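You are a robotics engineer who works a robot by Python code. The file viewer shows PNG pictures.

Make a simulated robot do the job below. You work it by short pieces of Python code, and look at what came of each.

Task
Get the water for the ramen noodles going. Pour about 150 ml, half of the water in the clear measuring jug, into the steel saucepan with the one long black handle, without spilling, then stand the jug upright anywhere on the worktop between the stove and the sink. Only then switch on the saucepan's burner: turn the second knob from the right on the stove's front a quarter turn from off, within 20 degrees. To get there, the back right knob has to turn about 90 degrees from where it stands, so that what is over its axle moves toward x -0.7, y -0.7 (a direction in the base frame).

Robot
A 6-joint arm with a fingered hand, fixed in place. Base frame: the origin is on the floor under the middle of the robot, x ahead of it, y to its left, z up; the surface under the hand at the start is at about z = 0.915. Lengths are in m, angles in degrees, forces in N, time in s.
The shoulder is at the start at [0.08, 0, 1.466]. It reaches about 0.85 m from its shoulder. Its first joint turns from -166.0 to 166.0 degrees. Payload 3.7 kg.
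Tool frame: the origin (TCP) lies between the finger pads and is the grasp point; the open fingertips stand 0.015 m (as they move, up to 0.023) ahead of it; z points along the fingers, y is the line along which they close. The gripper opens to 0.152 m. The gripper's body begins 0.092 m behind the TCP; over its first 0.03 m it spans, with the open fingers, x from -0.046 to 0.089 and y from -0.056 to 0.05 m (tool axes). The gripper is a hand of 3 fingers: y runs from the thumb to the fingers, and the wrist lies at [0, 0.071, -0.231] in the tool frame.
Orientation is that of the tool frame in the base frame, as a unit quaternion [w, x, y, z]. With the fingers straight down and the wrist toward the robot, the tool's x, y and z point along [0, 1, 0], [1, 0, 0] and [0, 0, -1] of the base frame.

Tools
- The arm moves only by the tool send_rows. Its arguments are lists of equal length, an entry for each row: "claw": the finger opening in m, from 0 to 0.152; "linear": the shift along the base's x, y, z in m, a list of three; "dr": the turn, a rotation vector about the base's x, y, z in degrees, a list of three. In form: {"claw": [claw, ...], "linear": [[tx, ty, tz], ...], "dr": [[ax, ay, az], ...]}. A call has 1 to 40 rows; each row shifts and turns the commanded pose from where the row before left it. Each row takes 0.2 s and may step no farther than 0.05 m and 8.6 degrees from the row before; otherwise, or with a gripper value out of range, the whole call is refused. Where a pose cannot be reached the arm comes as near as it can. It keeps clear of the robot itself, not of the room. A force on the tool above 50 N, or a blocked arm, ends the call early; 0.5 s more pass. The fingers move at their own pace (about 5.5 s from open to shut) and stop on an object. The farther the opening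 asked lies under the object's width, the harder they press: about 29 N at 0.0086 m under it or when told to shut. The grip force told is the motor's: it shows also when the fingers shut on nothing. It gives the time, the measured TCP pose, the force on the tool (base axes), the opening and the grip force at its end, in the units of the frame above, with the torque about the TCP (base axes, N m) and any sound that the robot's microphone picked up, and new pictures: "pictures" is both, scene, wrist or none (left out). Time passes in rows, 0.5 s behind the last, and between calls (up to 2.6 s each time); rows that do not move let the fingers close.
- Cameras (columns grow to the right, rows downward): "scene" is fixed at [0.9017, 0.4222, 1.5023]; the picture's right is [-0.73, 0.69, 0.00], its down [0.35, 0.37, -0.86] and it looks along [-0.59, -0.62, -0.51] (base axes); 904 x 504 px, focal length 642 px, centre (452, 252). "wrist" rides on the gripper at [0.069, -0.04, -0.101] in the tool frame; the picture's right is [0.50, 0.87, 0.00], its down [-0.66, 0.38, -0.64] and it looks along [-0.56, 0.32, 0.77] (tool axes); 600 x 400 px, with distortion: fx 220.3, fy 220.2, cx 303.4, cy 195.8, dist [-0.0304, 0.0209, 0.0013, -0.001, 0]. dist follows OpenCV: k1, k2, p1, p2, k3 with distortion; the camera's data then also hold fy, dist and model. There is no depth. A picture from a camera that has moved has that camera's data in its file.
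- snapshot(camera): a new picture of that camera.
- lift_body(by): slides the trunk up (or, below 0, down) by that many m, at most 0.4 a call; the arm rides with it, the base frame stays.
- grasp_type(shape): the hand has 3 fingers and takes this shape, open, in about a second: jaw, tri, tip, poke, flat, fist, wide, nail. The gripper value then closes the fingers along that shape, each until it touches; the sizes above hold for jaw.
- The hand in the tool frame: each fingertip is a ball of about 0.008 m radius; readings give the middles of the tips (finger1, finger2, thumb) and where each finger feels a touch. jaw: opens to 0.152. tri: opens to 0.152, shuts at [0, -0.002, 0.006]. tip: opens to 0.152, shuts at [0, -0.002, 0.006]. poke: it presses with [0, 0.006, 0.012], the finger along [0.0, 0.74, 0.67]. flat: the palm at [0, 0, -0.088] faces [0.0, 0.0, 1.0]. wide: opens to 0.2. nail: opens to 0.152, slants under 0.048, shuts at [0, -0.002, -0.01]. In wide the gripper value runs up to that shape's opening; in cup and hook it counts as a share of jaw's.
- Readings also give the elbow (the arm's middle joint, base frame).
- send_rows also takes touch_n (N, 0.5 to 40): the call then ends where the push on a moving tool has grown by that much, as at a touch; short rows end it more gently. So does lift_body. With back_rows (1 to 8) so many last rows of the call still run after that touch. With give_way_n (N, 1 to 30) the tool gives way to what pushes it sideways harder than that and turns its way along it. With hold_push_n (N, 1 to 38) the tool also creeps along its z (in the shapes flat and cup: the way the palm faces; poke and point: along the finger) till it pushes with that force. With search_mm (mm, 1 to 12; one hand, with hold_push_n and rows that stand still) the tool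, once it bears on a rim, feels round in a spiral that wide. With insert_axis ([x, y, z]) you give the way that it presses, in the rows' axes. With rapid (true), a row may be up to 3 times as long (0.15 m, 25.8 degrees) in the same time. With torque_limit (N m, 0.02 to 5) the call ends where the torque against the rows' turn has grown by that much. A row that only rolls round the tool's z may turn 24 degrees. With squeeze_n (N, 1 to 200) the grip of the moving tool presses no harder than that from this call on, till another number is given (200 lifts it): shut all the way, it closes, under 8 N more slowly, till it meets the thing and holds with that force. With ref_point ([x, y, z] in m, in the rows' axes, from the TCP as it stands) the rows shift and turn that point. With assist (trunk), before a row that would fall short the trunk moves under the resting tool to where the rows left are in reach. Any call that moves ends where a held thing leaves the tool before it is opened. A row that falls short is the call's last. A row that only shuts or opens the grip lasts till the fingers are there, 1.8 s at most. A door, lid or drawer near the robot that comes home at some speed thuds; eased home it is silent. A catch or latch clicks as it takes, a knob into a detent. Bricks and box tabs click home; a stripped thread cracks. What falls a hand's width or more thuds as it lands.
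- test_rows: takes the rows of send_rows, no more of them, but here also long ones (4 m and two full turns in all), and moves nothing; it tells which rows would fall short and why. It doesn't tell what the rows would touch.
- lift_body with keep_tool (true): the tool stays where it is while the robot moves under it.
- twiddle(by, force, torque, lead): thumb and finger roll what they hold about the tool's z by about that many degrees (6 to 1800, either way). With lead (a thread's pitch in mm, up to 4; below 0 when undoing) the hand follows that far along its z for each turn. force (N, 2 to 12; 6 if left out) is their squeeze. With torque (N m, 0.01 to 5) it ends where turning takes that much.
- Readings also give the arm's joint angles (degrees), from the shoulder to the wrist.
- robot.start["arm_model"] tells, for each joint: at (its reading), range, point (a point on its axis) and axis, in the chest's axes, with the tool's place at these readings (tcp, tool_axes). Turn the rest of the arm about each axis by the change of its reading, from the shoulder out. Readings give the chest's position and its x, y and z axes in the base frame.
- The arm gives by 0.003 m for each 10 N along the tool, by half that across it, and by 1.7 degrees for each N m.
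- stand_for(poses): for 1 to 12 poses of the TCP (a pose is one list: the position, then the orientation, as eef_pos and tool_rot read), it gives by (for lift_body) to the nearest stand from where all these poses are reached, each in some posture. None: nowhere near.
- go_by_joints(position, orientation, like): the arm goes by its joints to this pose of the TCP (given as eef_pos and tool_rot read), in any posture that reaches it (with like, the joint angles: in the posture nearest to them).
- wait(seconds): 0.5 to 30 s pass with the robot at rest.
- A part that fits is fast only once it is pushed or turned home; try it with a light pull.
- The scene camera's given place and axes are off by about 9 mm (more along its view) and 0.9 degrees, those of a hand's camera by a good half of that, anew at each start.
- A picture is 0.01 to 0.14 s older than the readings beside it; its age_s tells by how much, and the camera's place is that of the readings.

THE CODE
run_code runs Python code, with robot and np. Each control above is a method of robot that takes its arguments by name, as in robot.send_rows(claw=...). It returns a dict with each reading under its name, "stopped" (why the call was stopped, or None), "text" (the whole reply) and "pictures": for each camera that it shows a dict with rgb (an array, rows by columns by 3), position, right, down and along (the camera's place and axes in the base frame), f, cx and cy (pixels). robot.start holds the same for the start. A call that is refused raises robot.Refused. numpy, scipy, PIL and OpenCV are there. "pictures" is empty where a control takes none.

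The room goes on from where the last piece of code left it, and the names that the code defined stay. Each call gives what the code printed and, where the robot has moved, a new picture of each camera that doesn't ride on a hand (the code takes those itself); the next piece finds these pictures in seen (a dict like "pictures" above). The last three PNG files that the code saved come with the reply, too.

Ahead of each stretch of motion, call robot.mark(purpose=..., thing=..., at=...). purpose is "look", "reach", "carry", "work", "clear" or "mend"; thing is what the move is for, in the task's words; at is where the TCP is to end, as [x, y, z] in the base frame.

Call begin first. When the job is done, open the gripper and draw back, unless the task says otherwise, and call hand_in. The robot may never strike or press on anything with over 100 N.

Request:
begin()

```text
The code runs in /workdir/runs/start0.
t: 0.0
eef_pos: [0.1813, -0.5554, 1.1737]
tool_rot: [0.0, 0.707, 0.707, 0.0]
wrist_force: [-0.2, -0.1, -0.2]
torque: [0.02, -0.01, -0.04]
width: 0.152
grasp_force: 0.0
shape: jaw
fingertips: [[0.0733, 0.0421, 0.0056], [-0.073, 0.0423, 0.006], [-0.0003, -0.0838, 0.0062]]
joint angles: [72.8, 64.9, 0.0, 43.7, -42.7, -115.2, -89.3]
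elbow: [0.1749, -0.3084, 1.3551]
trunk travel left (down, up): [-0.827, 0.013]
chest position: [-0.0008, -0.0011, 1.4675]
chest axes: [[1.0, 0.0, 0.0], [0.0, 1.0, 0.0002], [0.0, -0.0002, 1.0]]
at 0 s; pictures: scene
```

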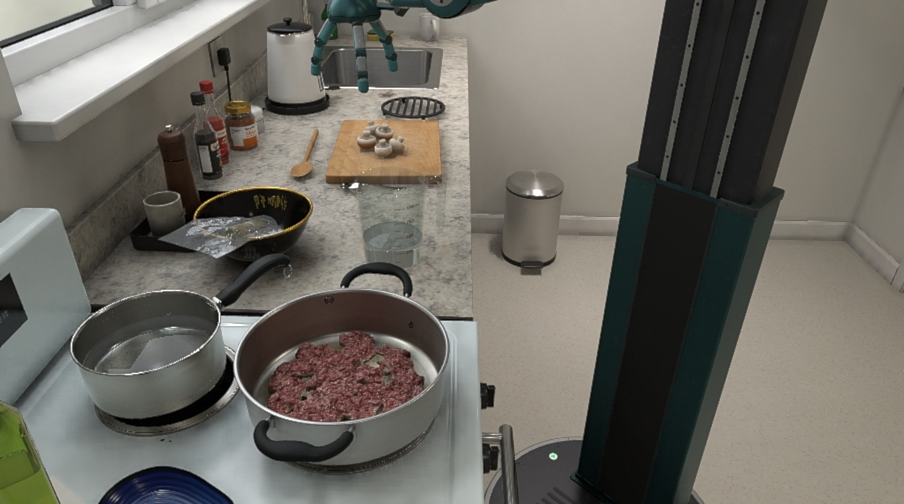

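```python
from PIL import Image
import pprint
s=robot.start
for k,v in s.items():
    if k!='pictures': print(k, v)
for k,v in s['pictures'].items(): print(k,{a:b for a,b in v.items() if a!='rgb'})
w=robot.snapshot(camera='wrist')
print(w['text'])
p=w['pictures']['wrist']; print({a:b for a,b in p.items() if a!='rgb'})
W0=p
Image.fromarray(p['rgb']).resize((1500,1000),Image.LANCZOS).save('w0.png')
S0=s['pictures']['scene']
Image.fromarray(S0['rgb']).resize((1808,1008),Image.LANCZOS).save('s0.png')
```

```text
stopped None
text t: 0.0
eef_pos: [0.1813, -0.5554, 1.1737]
tool_rot: [0.0, 0.707, 0.707, 0.0]
wrist_force: [-0.2, -0.1, -0.2]
torque: [0.02, -0.01, -0.04]
width: 0.152
grasp_force: 0.0
shape: jaw
fingertips: [[0.0733, 0.0421, 0.0056], [-0.073, 0.0423, 0.006], [-0.0003, -0.0838, 0.0062]]
joint angles: [72.8, 64.9, 0.0, 43.7, -42.7, -115.2, -89.3]
elbow: [0.1749, -0.3084, 1.3551]
trunk travel left (down, up): [-0.827, 0.013]
chest position: [-0.0008, -0.0011, 1.4675]
chest axes: [[1.0, 0.0, 0.0], [0.0, 1.0, 0.0002], [0.0, -0.0002, 1.0]]
t 0.0
eef_pos [0.1813, -0.5554, 1.1737]
tool_rot [0.0, 0.707, 0.707, 0.0]
wrist_force [-0.2, -0.1, -0.2]
torque [0.02, -0.01, -0.04]
width 0.152
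grasp_force 0.0
shape jaw
fingertips [[0.0733, 0.0421, 0.0056], [-0.073, 0.0423, 0.006], [-0.0003, -0.0838, 0.0062]]
joint angles [72.8, 64.9, 0.0, 43.7, -42.7, -115.2, -89.3]
elbow [0.1749, -0.3084, 1.3551]
trunk travel left (down, up) [-0.827, 0.013]
chest position [-0.0008, -0.0011, 1.4675]
chest axes [[1.0, 0.0, 0.0], [0.0, 1.0, 0.0002], [0.0, -0.0002, 1.0]]
arm_model {'at': [72.76, 64.87, 0.0, 43.74, -42.68, -115.17, -89.34], 'range': [[-164.0, 164.0], [-66.0, 124.0], [0.0, 0.0], [2.0, 147.0], [-164.0, 164.0], [-115.0, 55.0], [-172.0, 172.0]], 'point': [[0.08, 0.0003, 0.0983], [0.08, 0.0003, 0.0001], [0.1075, -0.0882, -0.0434], [0.176, -0.3091, -0.1131], [0.2029, -0.3955, -0.1196], [0.2529, -0.5566, -0.0627], [0.2079, -0.5566, -0.1164]], 'axis': [[0.0, -0.0002, -1.0], [-0.955, -0.2965, 0.0001], [0.0, 0.0, 0.0], [-0.955, -0.2965, 0.0001], [0.281, -0.905, 0.3193], [-0.7663, -0.0112, 0.6424], [-0.6425, 0.0, -0.7663]], 'slides': [False, False, False, False, False, False, False], 'tcp': [0.1822, -0.5566, -0.2933], 'tool_axes': [[0.0003, 1.0, -0.0002], [1.0, -0.0003, 0.0004], [0.0004, -0.0002, -1.0]]}
scene {'position': array([0.9017, 0.4222, 1.5023]), 'right': array([-0.7262,  0.6875,  0.    ]), 'down': array([ 0.3502,  0.3699, -0.8605]), 'along': array([-0.5916, -0.6249, -0.5094]), 'f': 642.1, 'cx': 452.0, 'cy': 252.0, 'age_s': 0.043}
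wrist {'position': array([ 0.1415, -0.4873,  1.2743]), 'right': array([8.669e-01, 4.986e-01, 7.000e-04]), 'down': array([ 0.3812, -0.6635,  0.6438]), 'along': array([ 0.3214, -0.5578, -0.7653]), 'f': 220.3, 'cx': 303.4, 'cy': 195.8, 'fy': 220.2, 'dist': array([-0.0304,  0.0209,  0.0013, -0.001 ,  0.    ]), 'model': 'radial', 'age_s': 0.043}
taken
{'position': array([ 0.1415, -0.4873,  1.2743]), 'right': array([8.669e-01, 4.986e-01, 7.000e-04]), 'down': array([ 0.3812, -0.6635,  0.6438]), 'along': array([ 0.3214, -0.5578, -0.7653]), 'f': 220.3, 'cx': 303.4, 'cy': 195.8, 'fy': 220.2, 'dist': array([-0.0304,  0.0209,  0.0013, -0.001 ,  0.    ]), 'model': 'radial', 'age_s': 0.043}
at 0 s; pictures: w0.png, s0.png
```

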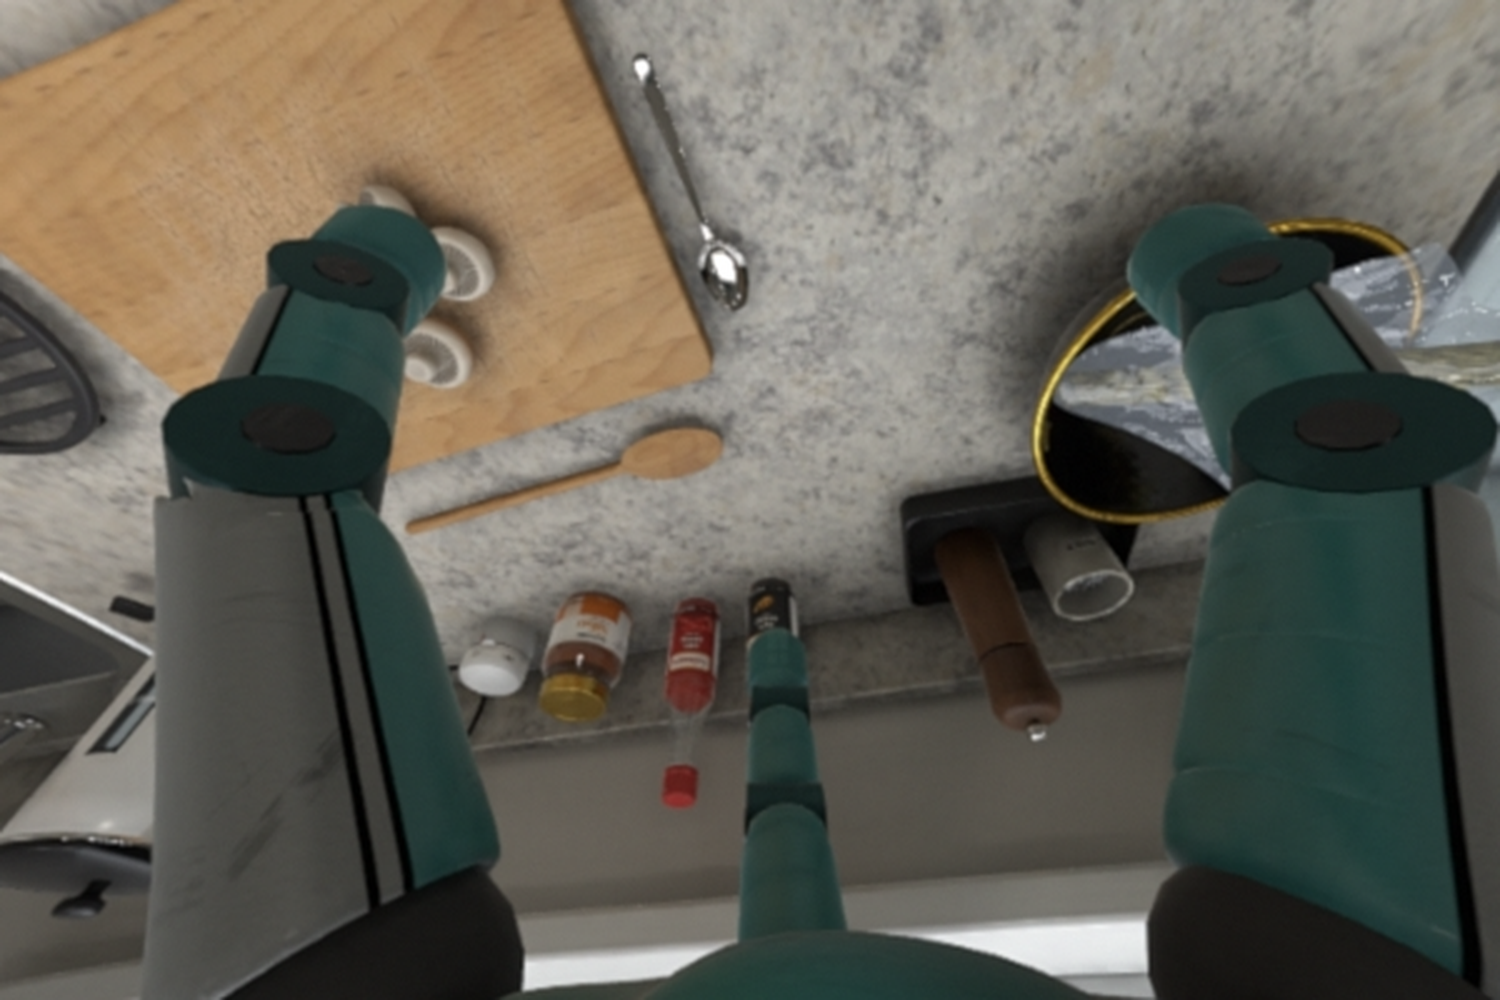

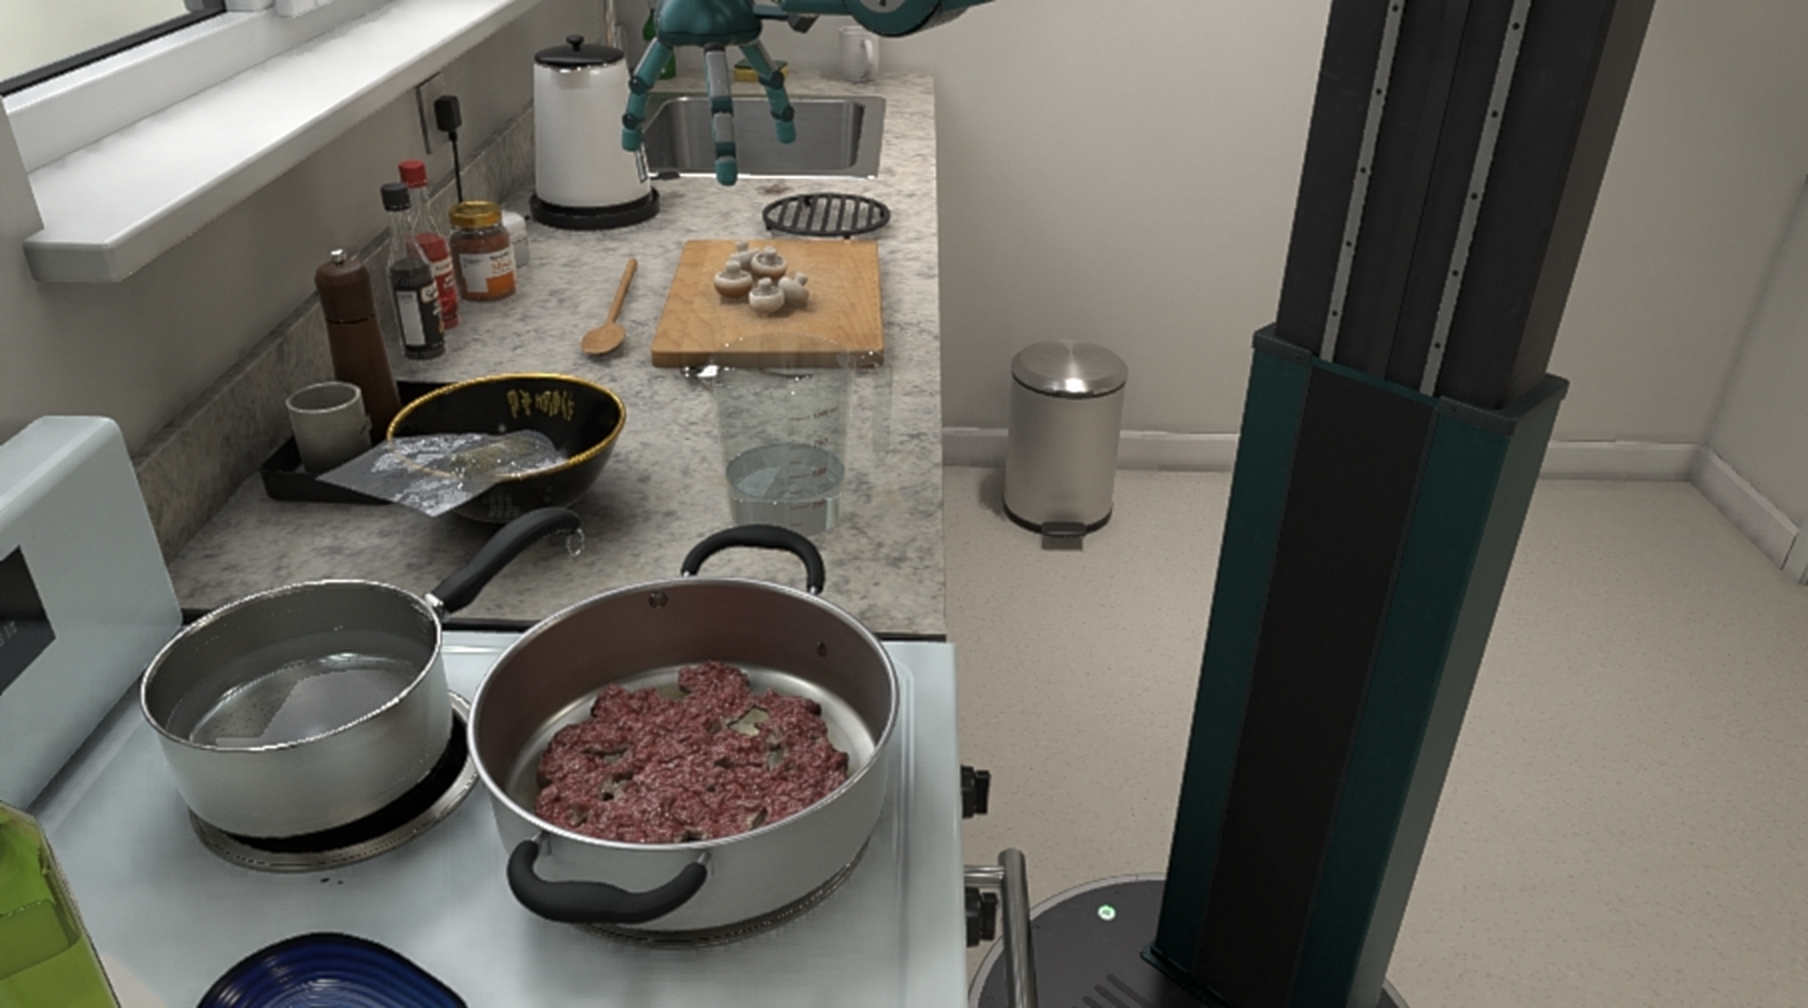

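```python
import cv2
from scipy.spatial.transform import Rotation as Rot
def ray(c,px,py):
    if 'dist' in c:
        K=np.array([[c['f'],0,c['cx']],[0,c['fy'],c['cy']],[0,0,1]])
        x,y=cv2.undistortPointsIter(np.array([[[px,py]]],float),K,np.array(c['dist']),None,None,(3,100,1e-9))[0,0]
    else: x=(px-c['cx'])/c['f']; y=(py-c['cy'])/c['f']
    d=np.array(c['right'])*x+np.array(c['down'])*y+np.array(c['along']); return d/np.linalg.norm(d)
def onz(c,px,py,z):
    d=ray(c,px,py); o=np.array(c['position']); return o+d*(z-o[2])/d[2]
def proj(c,P):
    P=np.atleast_2d(P)-np.array(c['position'])
    X=np.stack([P@c['right'],P@c['down'],P@c['along']],1)
    if 'dist' in c:
        K=np.array([[c['f'],0,c['cx']],[0,c['fy'],c['cy']],[0,0,1]])
        return cv2.projectPoints(X,np.zeros(3),np.zeros(3),K,np.array(c['dist']))[0][:,0]
    return np.stack([c['cx']+c['f']*X[:,0]/X[:,2],c['cy']+c['f']*X[:,1]/X[:,2]],1)
def avg(cam,n=8):
    ps=[robot.snapshot(camera=cam)['pictures'][cam] for i in range(n)]
    c=dict(ps[-1]); c['rgb']=np.mean([p['rgb'].astype(float) for p in ps],0); return c
def crop(c,x0,y0,x1,y1,k,name,grid=10,gain=None,pts=None):
    a=np.asarray(c['rgb'],float)[y0:y1,x0:x1]
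    if gain: a=(a-gain[0])*255/(gain[1]-gain[0])
    a=cv2.resize(a.astype(np.float32),None,fx=k,fy=k,interpolation=cv2.INTER_CUBIC).clip(0,255).astype(np.uint8).copy()
    if grid:
        for x in range((x0//grid+1)*grid,x1,grid):
            X=int((x-x0+.5)*k); cv2.line(a,(X,0),(X,8),(255,255,0),1); cv2.putText(a,str(x),(X-14,22),0,.4,(255,255,0),1)
        for y in range((y0//grid+1)*grid,y1,grid):
            Y=int((y-y0+.5)*k); cv2.line(a,(0,Y),(8,Y),(255,255,0),1); cv2.putText(a,str(y),(10,Y+4),0,.4,(255,255,0),1)
    if pts is not None:
        for q in pts:
            if np.all(np.abs(q)<5000): cv2.circle(a,(int((q[0]-x0+.5)*k),int((q[1]-y0+.5)*k)),2,(255,0,0),-1)
    Image.fromarray(a).save(name)
SA=avg('scene',12)
crop(SA,325,150,465,285,8,'a.png',gain=(60,200))
crop(SA,440,300,560,504,5,'b.png')
crop(SA,55,240,305,450,5,'c.png')
for q in [(466.5,40),(472,316),(470,200)]: print(onz(SA,*q,.915))
for q in [(477,323),(484,500)]: print(onz(SA,*q,.915))
for q in [(472,317),(222,311)]: print(onz(SA,*q,.915))
```

```text
[-0.9846734  -1.48471505  0.915     ]
[ 0.3300449  -0.13692577  0.915     ]
[ 0.04646286 -0.42671302  0.915     ]
[ 0.33713073 -0.11913142  0.915     ]
[0.55805489 0.10978623 0.915     ]
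[ 0.33186618 -0.13510244  0.915     ]
[ 0.60299707 -0.41331214  0.915     ]
at 0 s; pictures: a.png, b.png, c.png
```

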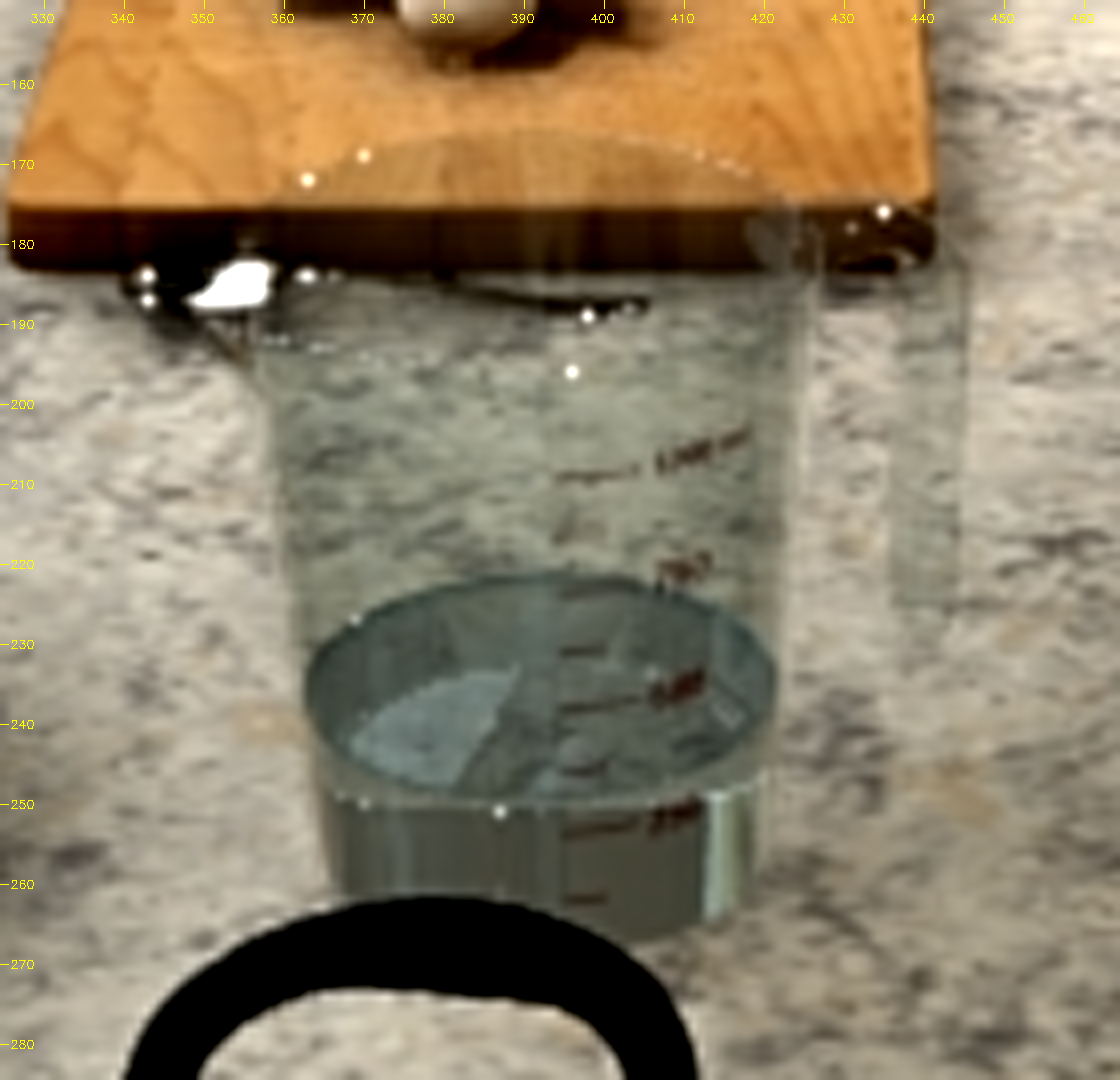

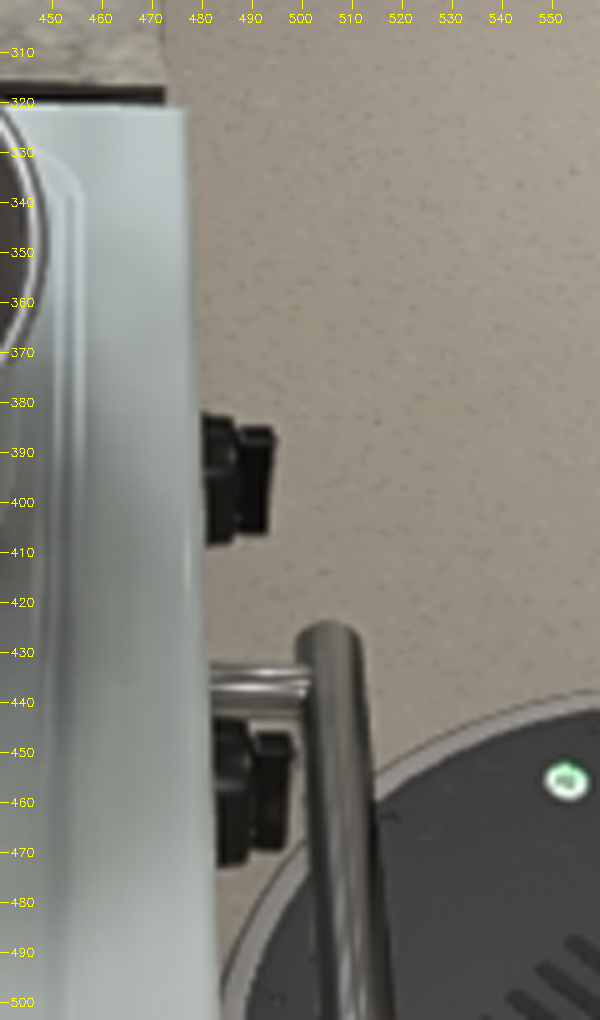

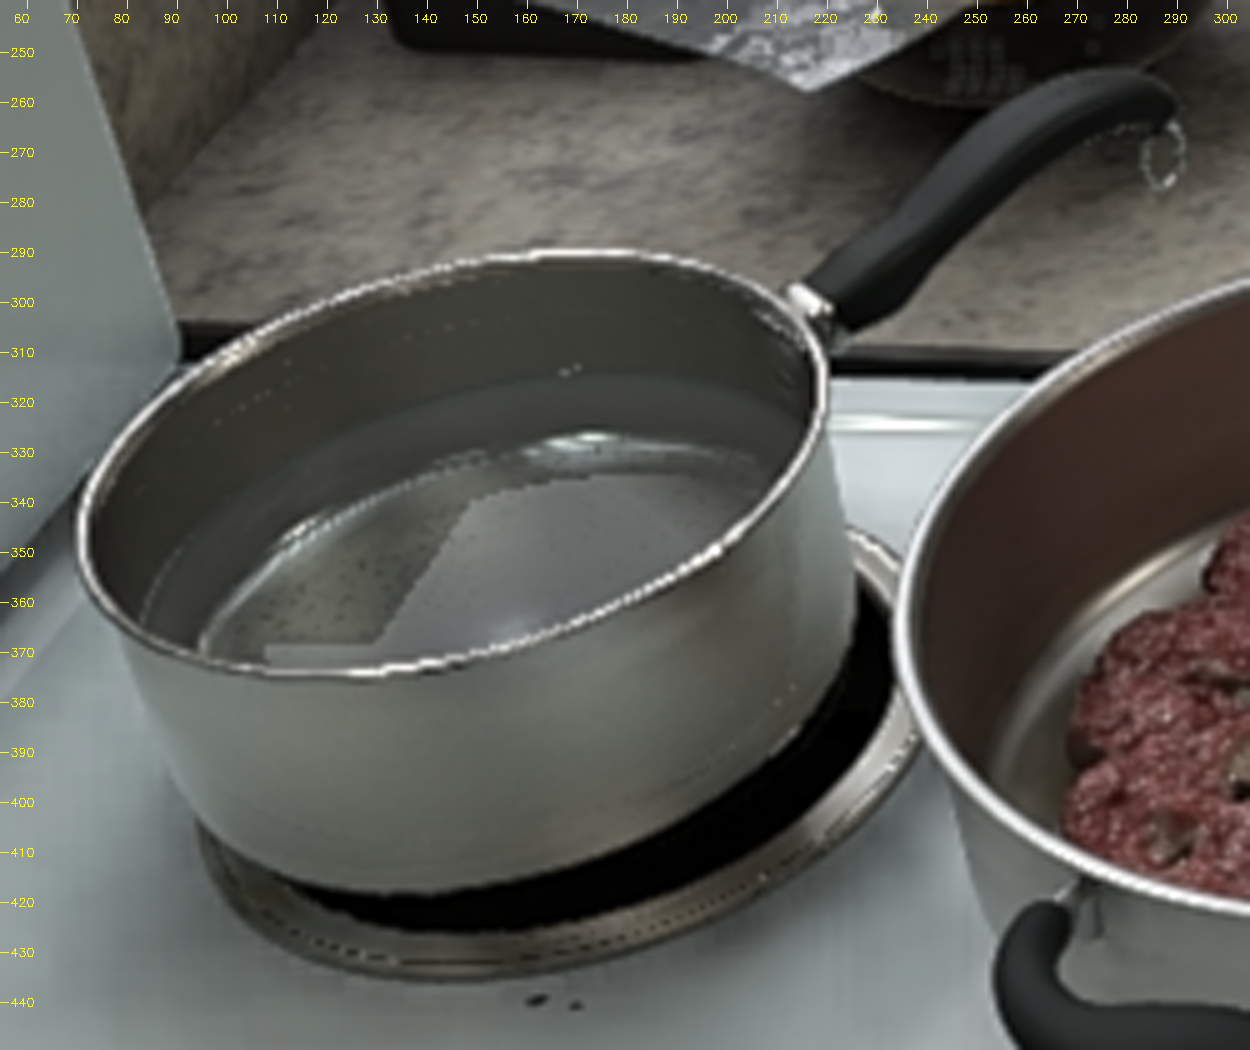

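```python
from scipy.optimize import least_squares
def RQ(q): return Rot.from_quat([q[1],q[2],q[3],q[0]])
def QR(R):
    q=R.as_quat(); return [q[3],q[0],q[1],q[2]]
def tips(r): return np.array(r['eef_pos'])+RQ(r['tool_rot']).apply(np.array(r['fingertips']))
T0=tips(s); print(proj(SA,T0))
crop(SA,295,0,425,105,9,'a.png',pts=proj(SA,T0))
WA=avg('wrist',6)
# shared features
for name,wp,sp,z in [('board corner',(711/2.5,372/2.5),(326,175.5),.935),('wood spoon tip',(408/2.5,527/2.5),(316.5,129.5),.925),('wood bowl',(672/2.5,453/2.5),(301.5,169.5),.92),('spoon end',(640/2.5,57/2.5),(405.5,187.5),.918),('mill top',(1036/2.5,733/2.5),(168.7,127.5),1.1),('red cap',(680/2.5,795/2.5),(206,83),1.1),('jar lid',(574/2.5,700/2.5),(238,104),1.0),('cup',(1093/2.5,594/2.5),(162,198),1.0)]:
    d1=ray(WA,wp[0]-.3,wp[1]-.3); d2=ray(SA,*sp); o1=WA['position']; o2=SA['position']
    t=np.linalg.lstsq(np.stack([d1,-d2],1),o2-o1,rcond=None)[0]
    print(name,(o1+d1*t[0]).round(4),(o2+d2*t[1]).round(4))
def circ(c,pts,z):
    P=np.array([onz(c,*q,z)[:2] for q in pts])
    f=least_squares(lambda x:np.linalg.norm(P-x[:2],axis=1)-x[2],[*P.mean(0),.05]); return f.x.round(4),np.abs(f.fun).max().round(4)
wat=[(362.7,236),(421.7,235),(392,220.8),(392,250),(370,226),(414,225.3),(372,246.5),(412,246)]
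rim=[(392,165.5),(370,169),(363,172),(412,169),(420,172.5),(426,180),(396,196),(365,193),(375,194.5)]
for z in [.95,.955,.96,.965]: print(z,circ(SA,wat,z))
for z in [1.04,1.05,1.06,1.07]: print(z,circ(SA,rim,z))
prim=[(71,346),(80,325),(100,311),(125,299),(150,292),(175,290),(200,294),(215,304),(219.5,317),(212,338),(197,350),(180,360),(150,370),(125,374),(100,372),(80,364)]
pbot=[(100,407),(115,416),(135,418.5),(160,415),(180,409),(200,397),(215,385),(223,373)]
for z in [1.0,1.01,1.02,1.03,1.04]: print(z,circ(SA,prim,z))
for z in [.93,.94,.95]: print(z,circ(SA,pbot,z))
```

```text
[[379.05480538  91.3016133 ]
 [331.8273715   75.19833943]
 [406.91098572  70.58391747]]
board corner [ 0.2041 -0.6631  0.9277] [ 0.2262 -0.6841  0.9424]
wood spoon tip [ 0.0333 -0.9627  0.9017] [ 0.0557 -0.9854  0.9241]
wood bowl [ 0.2125 -0.7528  0.9113] [ 0.2328 -0.7733  0.9303]
spoon end [ 0.095  -0.5244  0.929 ] [ 0.1216 -0.545   0.9276]
mill top [ 0.5058 -0.722   1.0869] [ 0.5108 -0.7306  1.1074]
red cap [ 0.3309 -0.9506  1.0855] [ 0.3339 -0.9578  1.1062]
jar lid [ 0.2338 -1.0059  0.9995] [ 0.2419 -1.0182  1.0253]
cup [ 0.5592 -0.6583  0.9839] [ 0.5699 -0.6721  1.0075]
0.95 (array([ 0.2962, -0.3713,  0.0527]), np.float64(0.0015))
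0.955 (array([ 0.3017, -0.3641,  0.0522]), np.float64(0.0014))
0.96 (array([ 0.3071, -0.3569,  0.0517]), np.float64(0.0014))
0.965 (array([ 0.3126, -0.3498,  0.0512]), np.float64(0.0014))
1.04 (array([ 0.2751, -0.3978,  0.0629]), np.float64(0.0025))
1.05 (array([ 0.2887, -0.3801,  0.0615]), np.float64(0.0025))
1.06 (array([ 0.3022, -0.3623,  0.0601]), np.float64(0.0024))
1.07 (array([ 0.3158, -0.3446,  0.0588]), np.float64(0.0024))
1.0 (array([ 0.7323, -0.3222,  0.0879]), np.float64(0.0029))
1.01 (array([ 0.7356, -0.3073,  0.0862]), np.float64(0.0028))
1.02 (array([ 0.739 , -0.2925,  0.0844]), np.float64(0.0028))
1.03 (array([ 0.7424, -0.2777,  0.0827]), np.float64(0.0027))
1.04 (array([ 0.7457, -0.2629,  0.0809]), np.float64(0.0027))
0.93 (array([ 0.7343, -0.3159,  0.0816]), np.float64(0.0012))
0.94 (array([ 0.7372, -0.303 ,  0.0802]), np.float64(0.0012))
0.95 (array([ 0.7401, -0.2901,  0.0787]), np.float64(0.0012))
at 0 s; pictures: a.png
```

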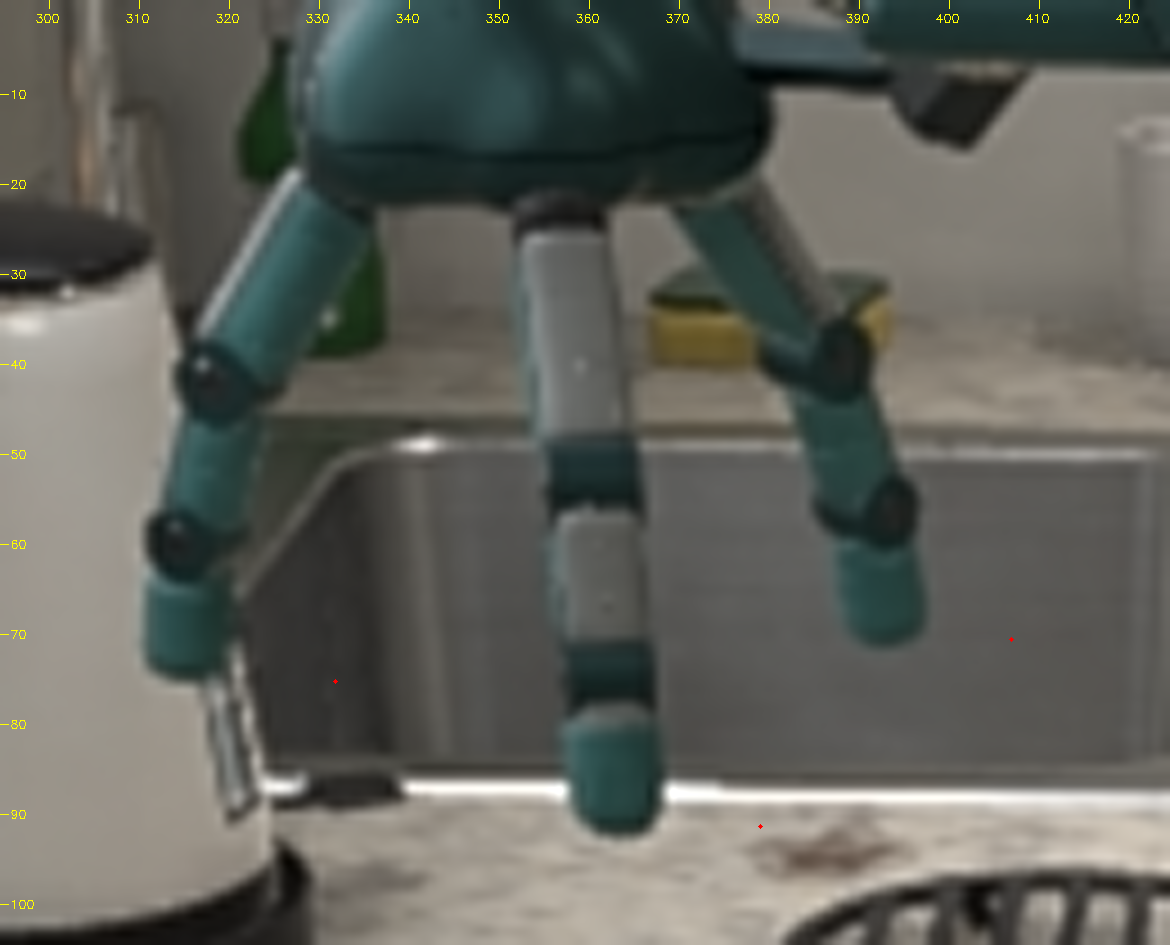

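```python
np.set_printoptions(precision=4,suppress=True,linewidth=160)
AM=s['arm_model']; AT=np.array(AM['at']); RG=np.array(AM['range']); AP=np.array(AM['point']); AX=np.array(AM['axis'])
JI=[0,1,3,4,5,6]
def rodm(a,t):
    a=a/np.linalg.norm(a); K=np.array([[0,-a[2],a[1]],[a[2],0,-a[0]],[-a[1],a[0],0]]); return np.eye(3)+np.sin(t)*K+(1-np.cos(t))*K@K
def fk(q,cz=1.4675,full=False):
    R=np.eye(3); t=np.array([-0.0008,-0.0011,cz]); pts={}
    for j in JI:
        pts[j]=R@AP[j]+t
        Rj=rodm(AX[j],np.radians(q[j]-AT[j])); t=t+R@(AP[j]-Rj@AP[j]); R=R@Rj
    p=R@np.array(AM['tcp'])+t; M=R@np.array(AM['tool_axes']).T
    return (p,M,pts) if full else (p,M)
def ik(p,M,q0,cz=1.4675,lim=True):
    def f(x):
        q=np.zeros(7); q[JI]=x; a,B=fk(q,cz)
        return np.r_[(a-p)*1000,np.degrees(Rot.from_matrix(B@M.T).as_rotvec())*3]
    lo,hi=RG[JI,0]-.3,RG[JI,1]+.3
    if lim: r=least_squares(f,np.clip(np.array(q0)[JI],lo+.01,hi-.01),bounds=(lo,hi),max_nfev=40)
    else: r=least_squares(f,np.array(q0)[JI],method='lm')
    q=np.zeros(7); q[JI]=r.x; return q,np.linalg.norm(r.fun)
print(fk(AT))
def adj(c,x):
    c=dict(c); R=Rot.from_rotvec(np.radians(x[3:6]))
    B=np.stack([c['right'],c['down'],c['along']],1); c['position']=c['position']+B@x[:3]; B=B@R.as_matrix()
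    c['right'],c['down'],c['along']=B.T; return c
# vertical lines / counter edge help the rotation
crop(SA,560,0,904,504,2,'a.png',grid=20)
crop(WA,0,0,600,400,3,'b.png',grid=20,pts=proj(WA,T0))
def ortho(c,z=.915,x0=-.1,x1=.7,y0=-1.0,y1=-.1,res=.001):
    X,Y=np.meshgrid(np.arange(x0,x1,res),np.arange(y1,y0,-res))
    P=np.stack([X.ravel(),Y.ravel(),np.full(X.size,z)],1)-c['position']
    A=np.stack([P@c['right'],P@c['down'],P@c['along']],1); x=A[:,0]/A[:,2]; y=A[:,1]/A[:,2]
    if 'dist' in c:
        k1,k2,p1,p2,_=c['dist']; r2=x*x+y*y; g=1+k1*r2+k2*r2*r2
        x,y=x*g+2*p1*x*y+p2*(r2+2*x*x),y*g+p1*(r2+2*y*y)+2*p2*x*y
    U=(c['cx']+c['f']*x); V=(c['cy']+c.get('fy',c['f'])*y); U[A[:,2]<=0]=-10
    return cv2.remap(np.asarray(c['rgb'],np.float32),U.reshape(X.shape).astype(np.float32),V.reshape(X.shape).astype(np.float32),cv2.INTER_CUBIC).clip(0,255).astype(np.uint8)
tipS=np.array([(362.7,87.3),(315.2,70.5),(392.8,66.7)])
f=least_squares(lambda x:np.r_[(proj(adj(SA,x),T0)-tipS).ravel()/.7,x[:3]/[.006,.006,.01],x[3:]/.6],np.zeros(6)); print(f.x,f.fun)
XS=f.x; SC=adj(SA,XS)
Image.fromarray(np.hstack([ortho(SC),ortho(WA)])).save('c.png')
```

```text
(array([ 0.1814, -0.5577,  1.1742]), array([[ 0.0003,  1.    ,  0.0004],
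       [ 1.    , -0.0003, -0.0002],
       [-0.0002,  0.0004, -1.    ]]))
[ 0.0064 -0.0001  0.01   -0.185   1.0304 -0.102 ] [ 0.7777 -0.1132  0.6408  0.282  -1.2806 -0.169   1.0665 -0.0224  0.9974 -0.3083  1.7173 -0.17  ]
at 0 s; pictures: a.png, b.png, c.png
```

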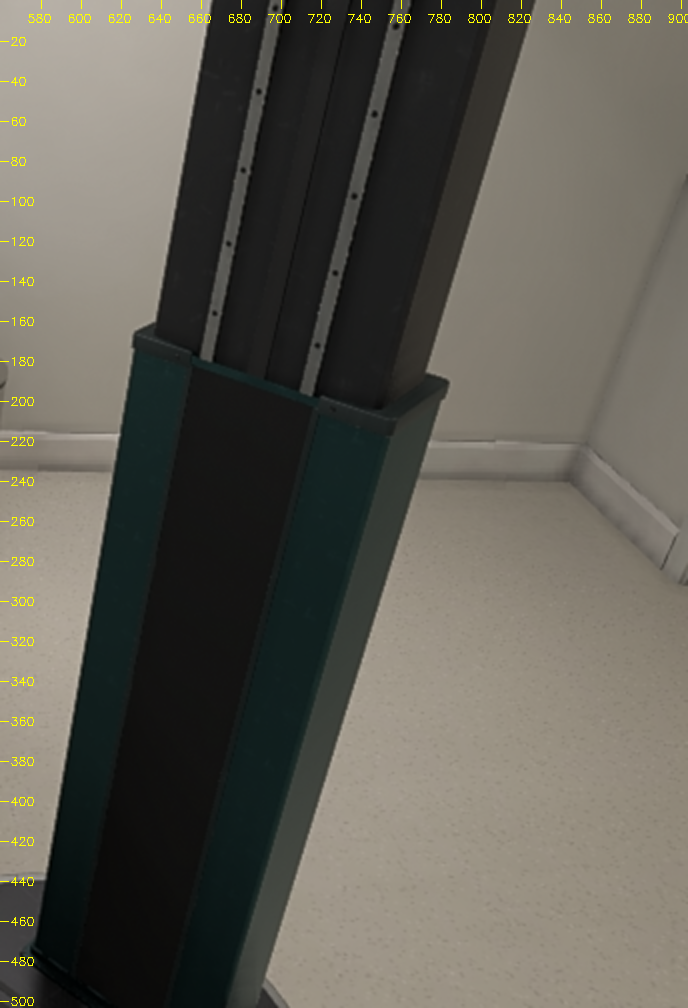

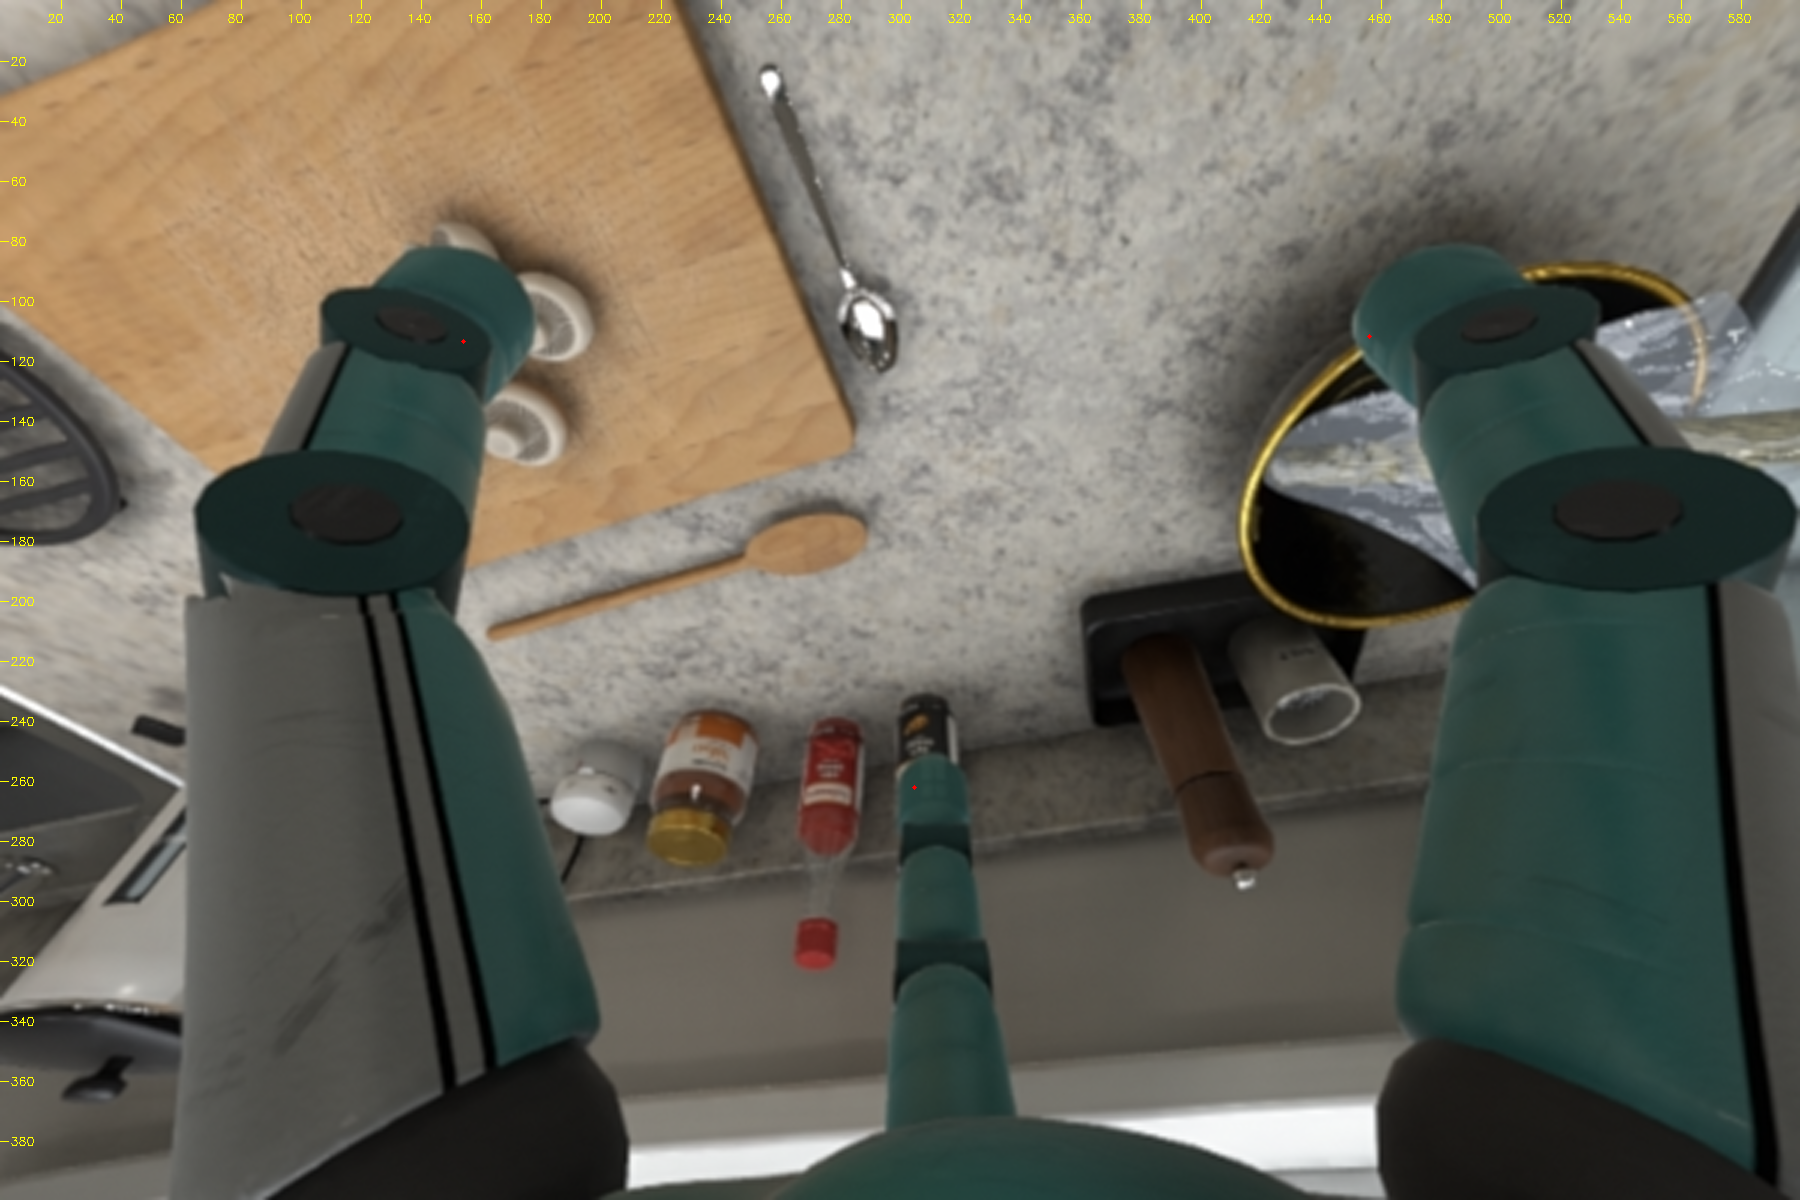

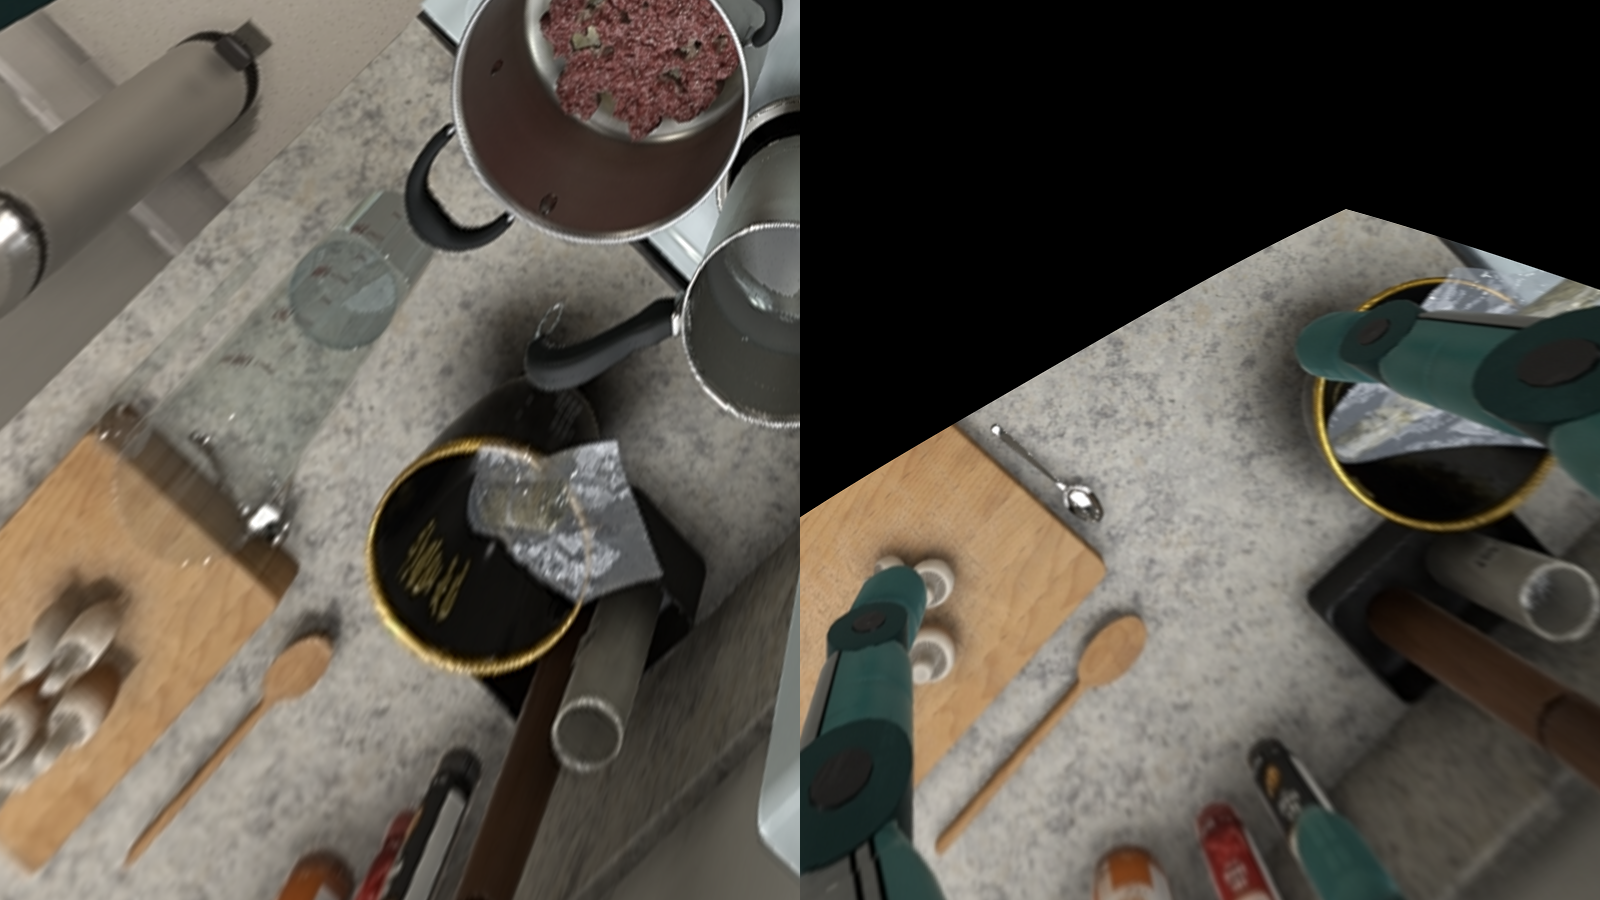

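```python
tipW=np.array([(478,103.5),(311,262.5),(151,104.5)])
g=SA['rgb'].mean(2)
def ridge(y,x0,w=7):
    xs=np.arange(int(x0)-w,int(x0)+w+1); v=g[y,xs]; v=np.clip(v-(v.min()+v.max())/2,0,None); return (xs*v).sum()/v.sum()
rails=[]
for (xa,ya),(xb,yb) in [((696.5,10),(663.5,172)),((760,5),(714,190))]:
    ys=np.arange(ya,yb,3); xs=[ridge(y,xa+(xb-xa)*(y-ya)/(yb-ya)) for y in ys]; k=np.polyfit(ys,xs,1); rails.append([(np.polyval(k,y),y) for y in (ya,yb)])
def edge(y,x0,w=5):
    xs=np.arange(int(x0)-w,int(x0)+w+1); d=np.abs(np.diff(g[y,xs])); d=np.clip(d-d.max()*.3,0,None); return ((xs[:-1]+.5)*d).sum()/d.sum()
verts=list(rails)
for (xa,ya),(xb,yb) in [((624.5,180),(583,430)),((778,205),(696,480)),((665,3),(638.5,155)),((825,3),(773.5,180))]:
    ys=np.arange(ya,yb,3); xs=[edge(y,xa+(xb-xa)*(y-ya)/(yb-ya)) for y in ys]; k=np.polyfit(ys,xs,1); verts.append([(np.polyval(k,y),y) for y in (ya,yb)]); print(np.std(xs-np.polyval(k,ys)))
feats=[((284,146),(326,175.5)),((163,210.5),(316.5,129.8)),((268.5,181),(301.5,169.5)),((414.5,293),(168.7,127.5)),((271.5,318),(206,83)),((229,280),(238,104.5)),((437,237.3),(162,198)),((256,22),(405.5,187.5))]
def gap(c1,p1,c2,p2):
    d1=ray(c1,*p1); d2=ray(c2,*p2); n=np.cross(d1,d2); return (c2['position']-c1['position'])@n/np.linalg.norm(n)
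def tri(obs):
    A=np.zeros((3,3)); b=np.zeros(3)
    for c,p in obs:
        d=ray(c,*p); M=np.eye(3)-np.outer(d,d); A+=M; b+=M@c['position']
    return np.linalg.solve(A,b)
plane=[]
def res(x):
    S=adj(SA,x[:6]); W=adj(WA,x[6:12]); z=x[12]
    r=[(proj(S,T0)-tipS).ravel()/.8,(proj(W,T0)-tipW).ravel()/2,x[:3]/[.006,.006,.01],x[3:6]/.6,x[6:9]/[.004,.004,.006],x[9:12]/.35,[(z-.915)/.003]]
    for a,b in verts:
        n=np.cross(ray(S,*a),ray(S,*b)); r.append([np.degrees(n[2]/np.linalg.norm(n))/.08])
    r.append([gap(W,a,S,b)/.003 for a,b in feats])
    for a,b in plane: r.append((proj(S,onz(W,*a,z))[0]-b)/1.)
    return np.concatenate(r)
f=least_squares(res,np.r_[XS,np.zeros(6),.915]); print(f.x)
def match(c1,c2,z=.915,x0=-.1,x1=.7,y0=-1.,y1=-.1,h=25,sr=14,th=.6,step=25):
    A=ortho(c1,z,x0,x1,y0,y1); B=ortho(c2,z,x0,x1,y0,y1); out=[]
    def pre(a):
        a=a.astype(np.float32); m=(a.max(2)-a.min(2)<32)&(a.mean(2)>75)&(a.mean(2)<215); a=a.mean(2); return cv2.GaussianBlur(a,(0,0),2)-cv2.GaussianBlur(a,(0,0),9),m
    a,ma=pre(A); b,mb=pre(B)
    for i in range(h+sr,a.shape[0]-h-sr,step):
        for j in range(h+sr,a.shape[1]-h-sr,step):
            if ma[i-h:i+h,j-h:j+h].mean()<.99 or mb[i-h:i+h,j-h:j+h].mean()<.99: continue
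            t=a[i-h:i+h,j-h:j+h]
            if t.std()<2: continue
            m=cv2.matchTemplate(b[i-h-sr:i+h+sr,j-h-sr:j+h+sr],t,cv2.TM_CCOEFF_NORMED); k,l=np.unravel_index(m.argmax(),m.shape)
            if m.max()>th and 0<k<2*sr and 0<l<2*sr:
                dk=(m[k-1,l]-m[k+1,l])/2/(m[k-1,l]+m[k+1,l]-2*m[k,l]); dl=(m[k,l-1]-m[k,l+1])/2/(m[k,l-1]+m[k,l+1]-2*m[k,l])
                P=np.array([x0+j*.001,y1-i*.001,z]); Q=P+[(l+dl-sr)*.001,-(k+dk-sr)*.001,0]; out.append((proj(c1,P)[0],proj(c2,Q)[0],P,Q-P,m.max()))
    return out
m=match(adj(WA,f.x[6:12]),adj(SA,f.x[:6])); print(len(m))
for q in m[::4]: print(q[2],q[3],q[4])
plane=[(q[0],q[1]) for q in m]
f=least_squares(res,f.x,loss='soft_l1'); print(f.x); print(f.fun[:45].round(1))
XC=f.x; SC=adj(SA,XC[:6])
for z in [.95,.955,.96,.965]: print(z,circ(SC,wat,z))
for z in [1.04,1.05,1.06,1.07]: print(z,circ(SC,rim,z))
for z in [1.0,1.01,1.02,1.03]: print(z,circ(SC,prim,z))
for z in [.93,.94,.95]: print(z,circ(SC,pbot,z))
for q in [(466.5,40),(472,316),(470,200),(477,323),(484,500),(222,311)]: print(onz(SC,*q,.915))
```

```text
0.15207895439311098
0.1024228935829542
0.11782035869161568
0.09458432359258612
[ 0.0064  0.0002  0.0107 -0.1389  1.0833 -0.3121 -0.0041  0.0007  0.0075 -0.1952 -0.0695  0.068   0.915 ]
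63
[ 0.439 -0.364  0.915] [0.0007 0.0017 0.    ] 0.6684759
[ 0.339 -0.439  0.915] [0.0003 0.0018 0.    ] 0.94797915
[ 0.214 -0.489  0.915] [-0.0004  0.0019  0.    ] 0.7708225
[ 0.339 -0.489  0.915] [0.0004 0.0015 0.    ] 0.77815527
[ 0.264 -0.514  0.915] [0.0004 0.0014 0.    ] 0.9112444
[ 0.189 -0.539  0.915] [-0.      0.0015  0.    ] 0.70150924
[ 0.239 -0.564  0.915] [0.0005 0.0017 0.    ] 0.9051416
[ 0.239 -0.664  0.915] [-0.0006  0.0006  0.    ] 0.738979
[ 0.314 -0.789  0.915] [0.0002 0.0006 0.    ] 0.90357846
[ 0.314 -0.814  0.915] [0.0009 0.0011 0.    ] 0.9040592
[ 0.239 -0.839  0.915] [0.0004 0.0013 0.    ] 0.9283638
[ 0.189 -0.864  0.915] [0.0012 0.0023 0.    ] 0.9370722
[ 0.289 -0.864  0.915] [0.0003 0.0013 0.    ] 0.9246903
[ 0.239 -0.889  0.915] [0.0006 0.0021 0.    ] 0.9477017
[ 0.189 -0.914  0.915] [0.0008 0.0024 0.    ] 0.96398973
[ 0.114 -0.939  0.915] [0.0013 0.0031 0.    ] 0.9426399
[ 0.0048  0.0002  0.0162 -0.0736  1.1153 -0.3237 -0.0043  0.0008  0.0075 -0.1112 -0.0263  0.0771  0.9156]
[ 0.9 -0.3  0.5 -0.2 -0.7 -0.1 -0.3 -0.4 -0.6  0.4  0.7  0.2  0.8  0.   1.6 -0.1  1.9 -0.5 -1.1  0.2  1.2 -0.3 -0.1  0.2  0.2 -0.1 -0.1 -0.1  0.1  0.2  0.2
 -0.8 -0.3  0.3 -0.1 -0.1 -0.3 -0.7  0.5 -0.  -0.   0.7  0.2 -0.1 -0.1]
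0.95 (array([ 0.2792, -0.3477,  0.0515]), np.float64(0.0007))
0.955 (array([ 0.2848, -0.3407,  0.051 ]), np.float64(0.0007))
0.96 (array([ 0.2904, -0.3337,  0.0505]), np.float64(0.0007))
0.965 (array([ 0.296 , -0.3267,  0.0501]), np.float64(0.0007))
1.04 (array([ 0.2615, -0.3705,  0.0613]), np.float64(0.0026))
1.05 (array([ 0.2753, -0.3532,  0.06  ]), np.float64(0.0025))
1.06 (array([ 0.2891, -0.3359,  0.0586]), np.float64(0.0025))
1.07 (array([ 0.3029, -0.3185,  0.0573]), np.float64(0.0024))
1.0 (array([ 0.7093, -0.2991,  0.0847]), np.float64(0.0023))
1.01 (array([ 0.7129, -0.2846,  0.083 ]), np.float64(0.0022))
1.02 (array([ 0.7166, -0.2702,  0.0813]), np.float64(0.0022))
1.03 (array([ 0.7202, -0.2557,  0.0796]), np.float64(0.0021))
0.93 (array([ 0.7105, -0.2961,  0.0797]), np.float64(0.0014))
0.94 (array([ 0.7137, -0.2835,  0.0783]), np.float64(0.0013))
0.95 (array([ 0.7168, -0.2709,  0.0769]), np.float64(0.0013))
[-0.9949 -1.4246  0.915 ]
[ 0.3124 -0.1209  0.915 ]
[ 0.0298 -0.4019  0.915 ]
[ 0.3195 -0.1036  0.915 ]
[0.5401 0.1187 0.915 ]
[ 0.5805 -0.3889  0.915 ]
at 0 s; pictures: none, as the robot has not moved
```

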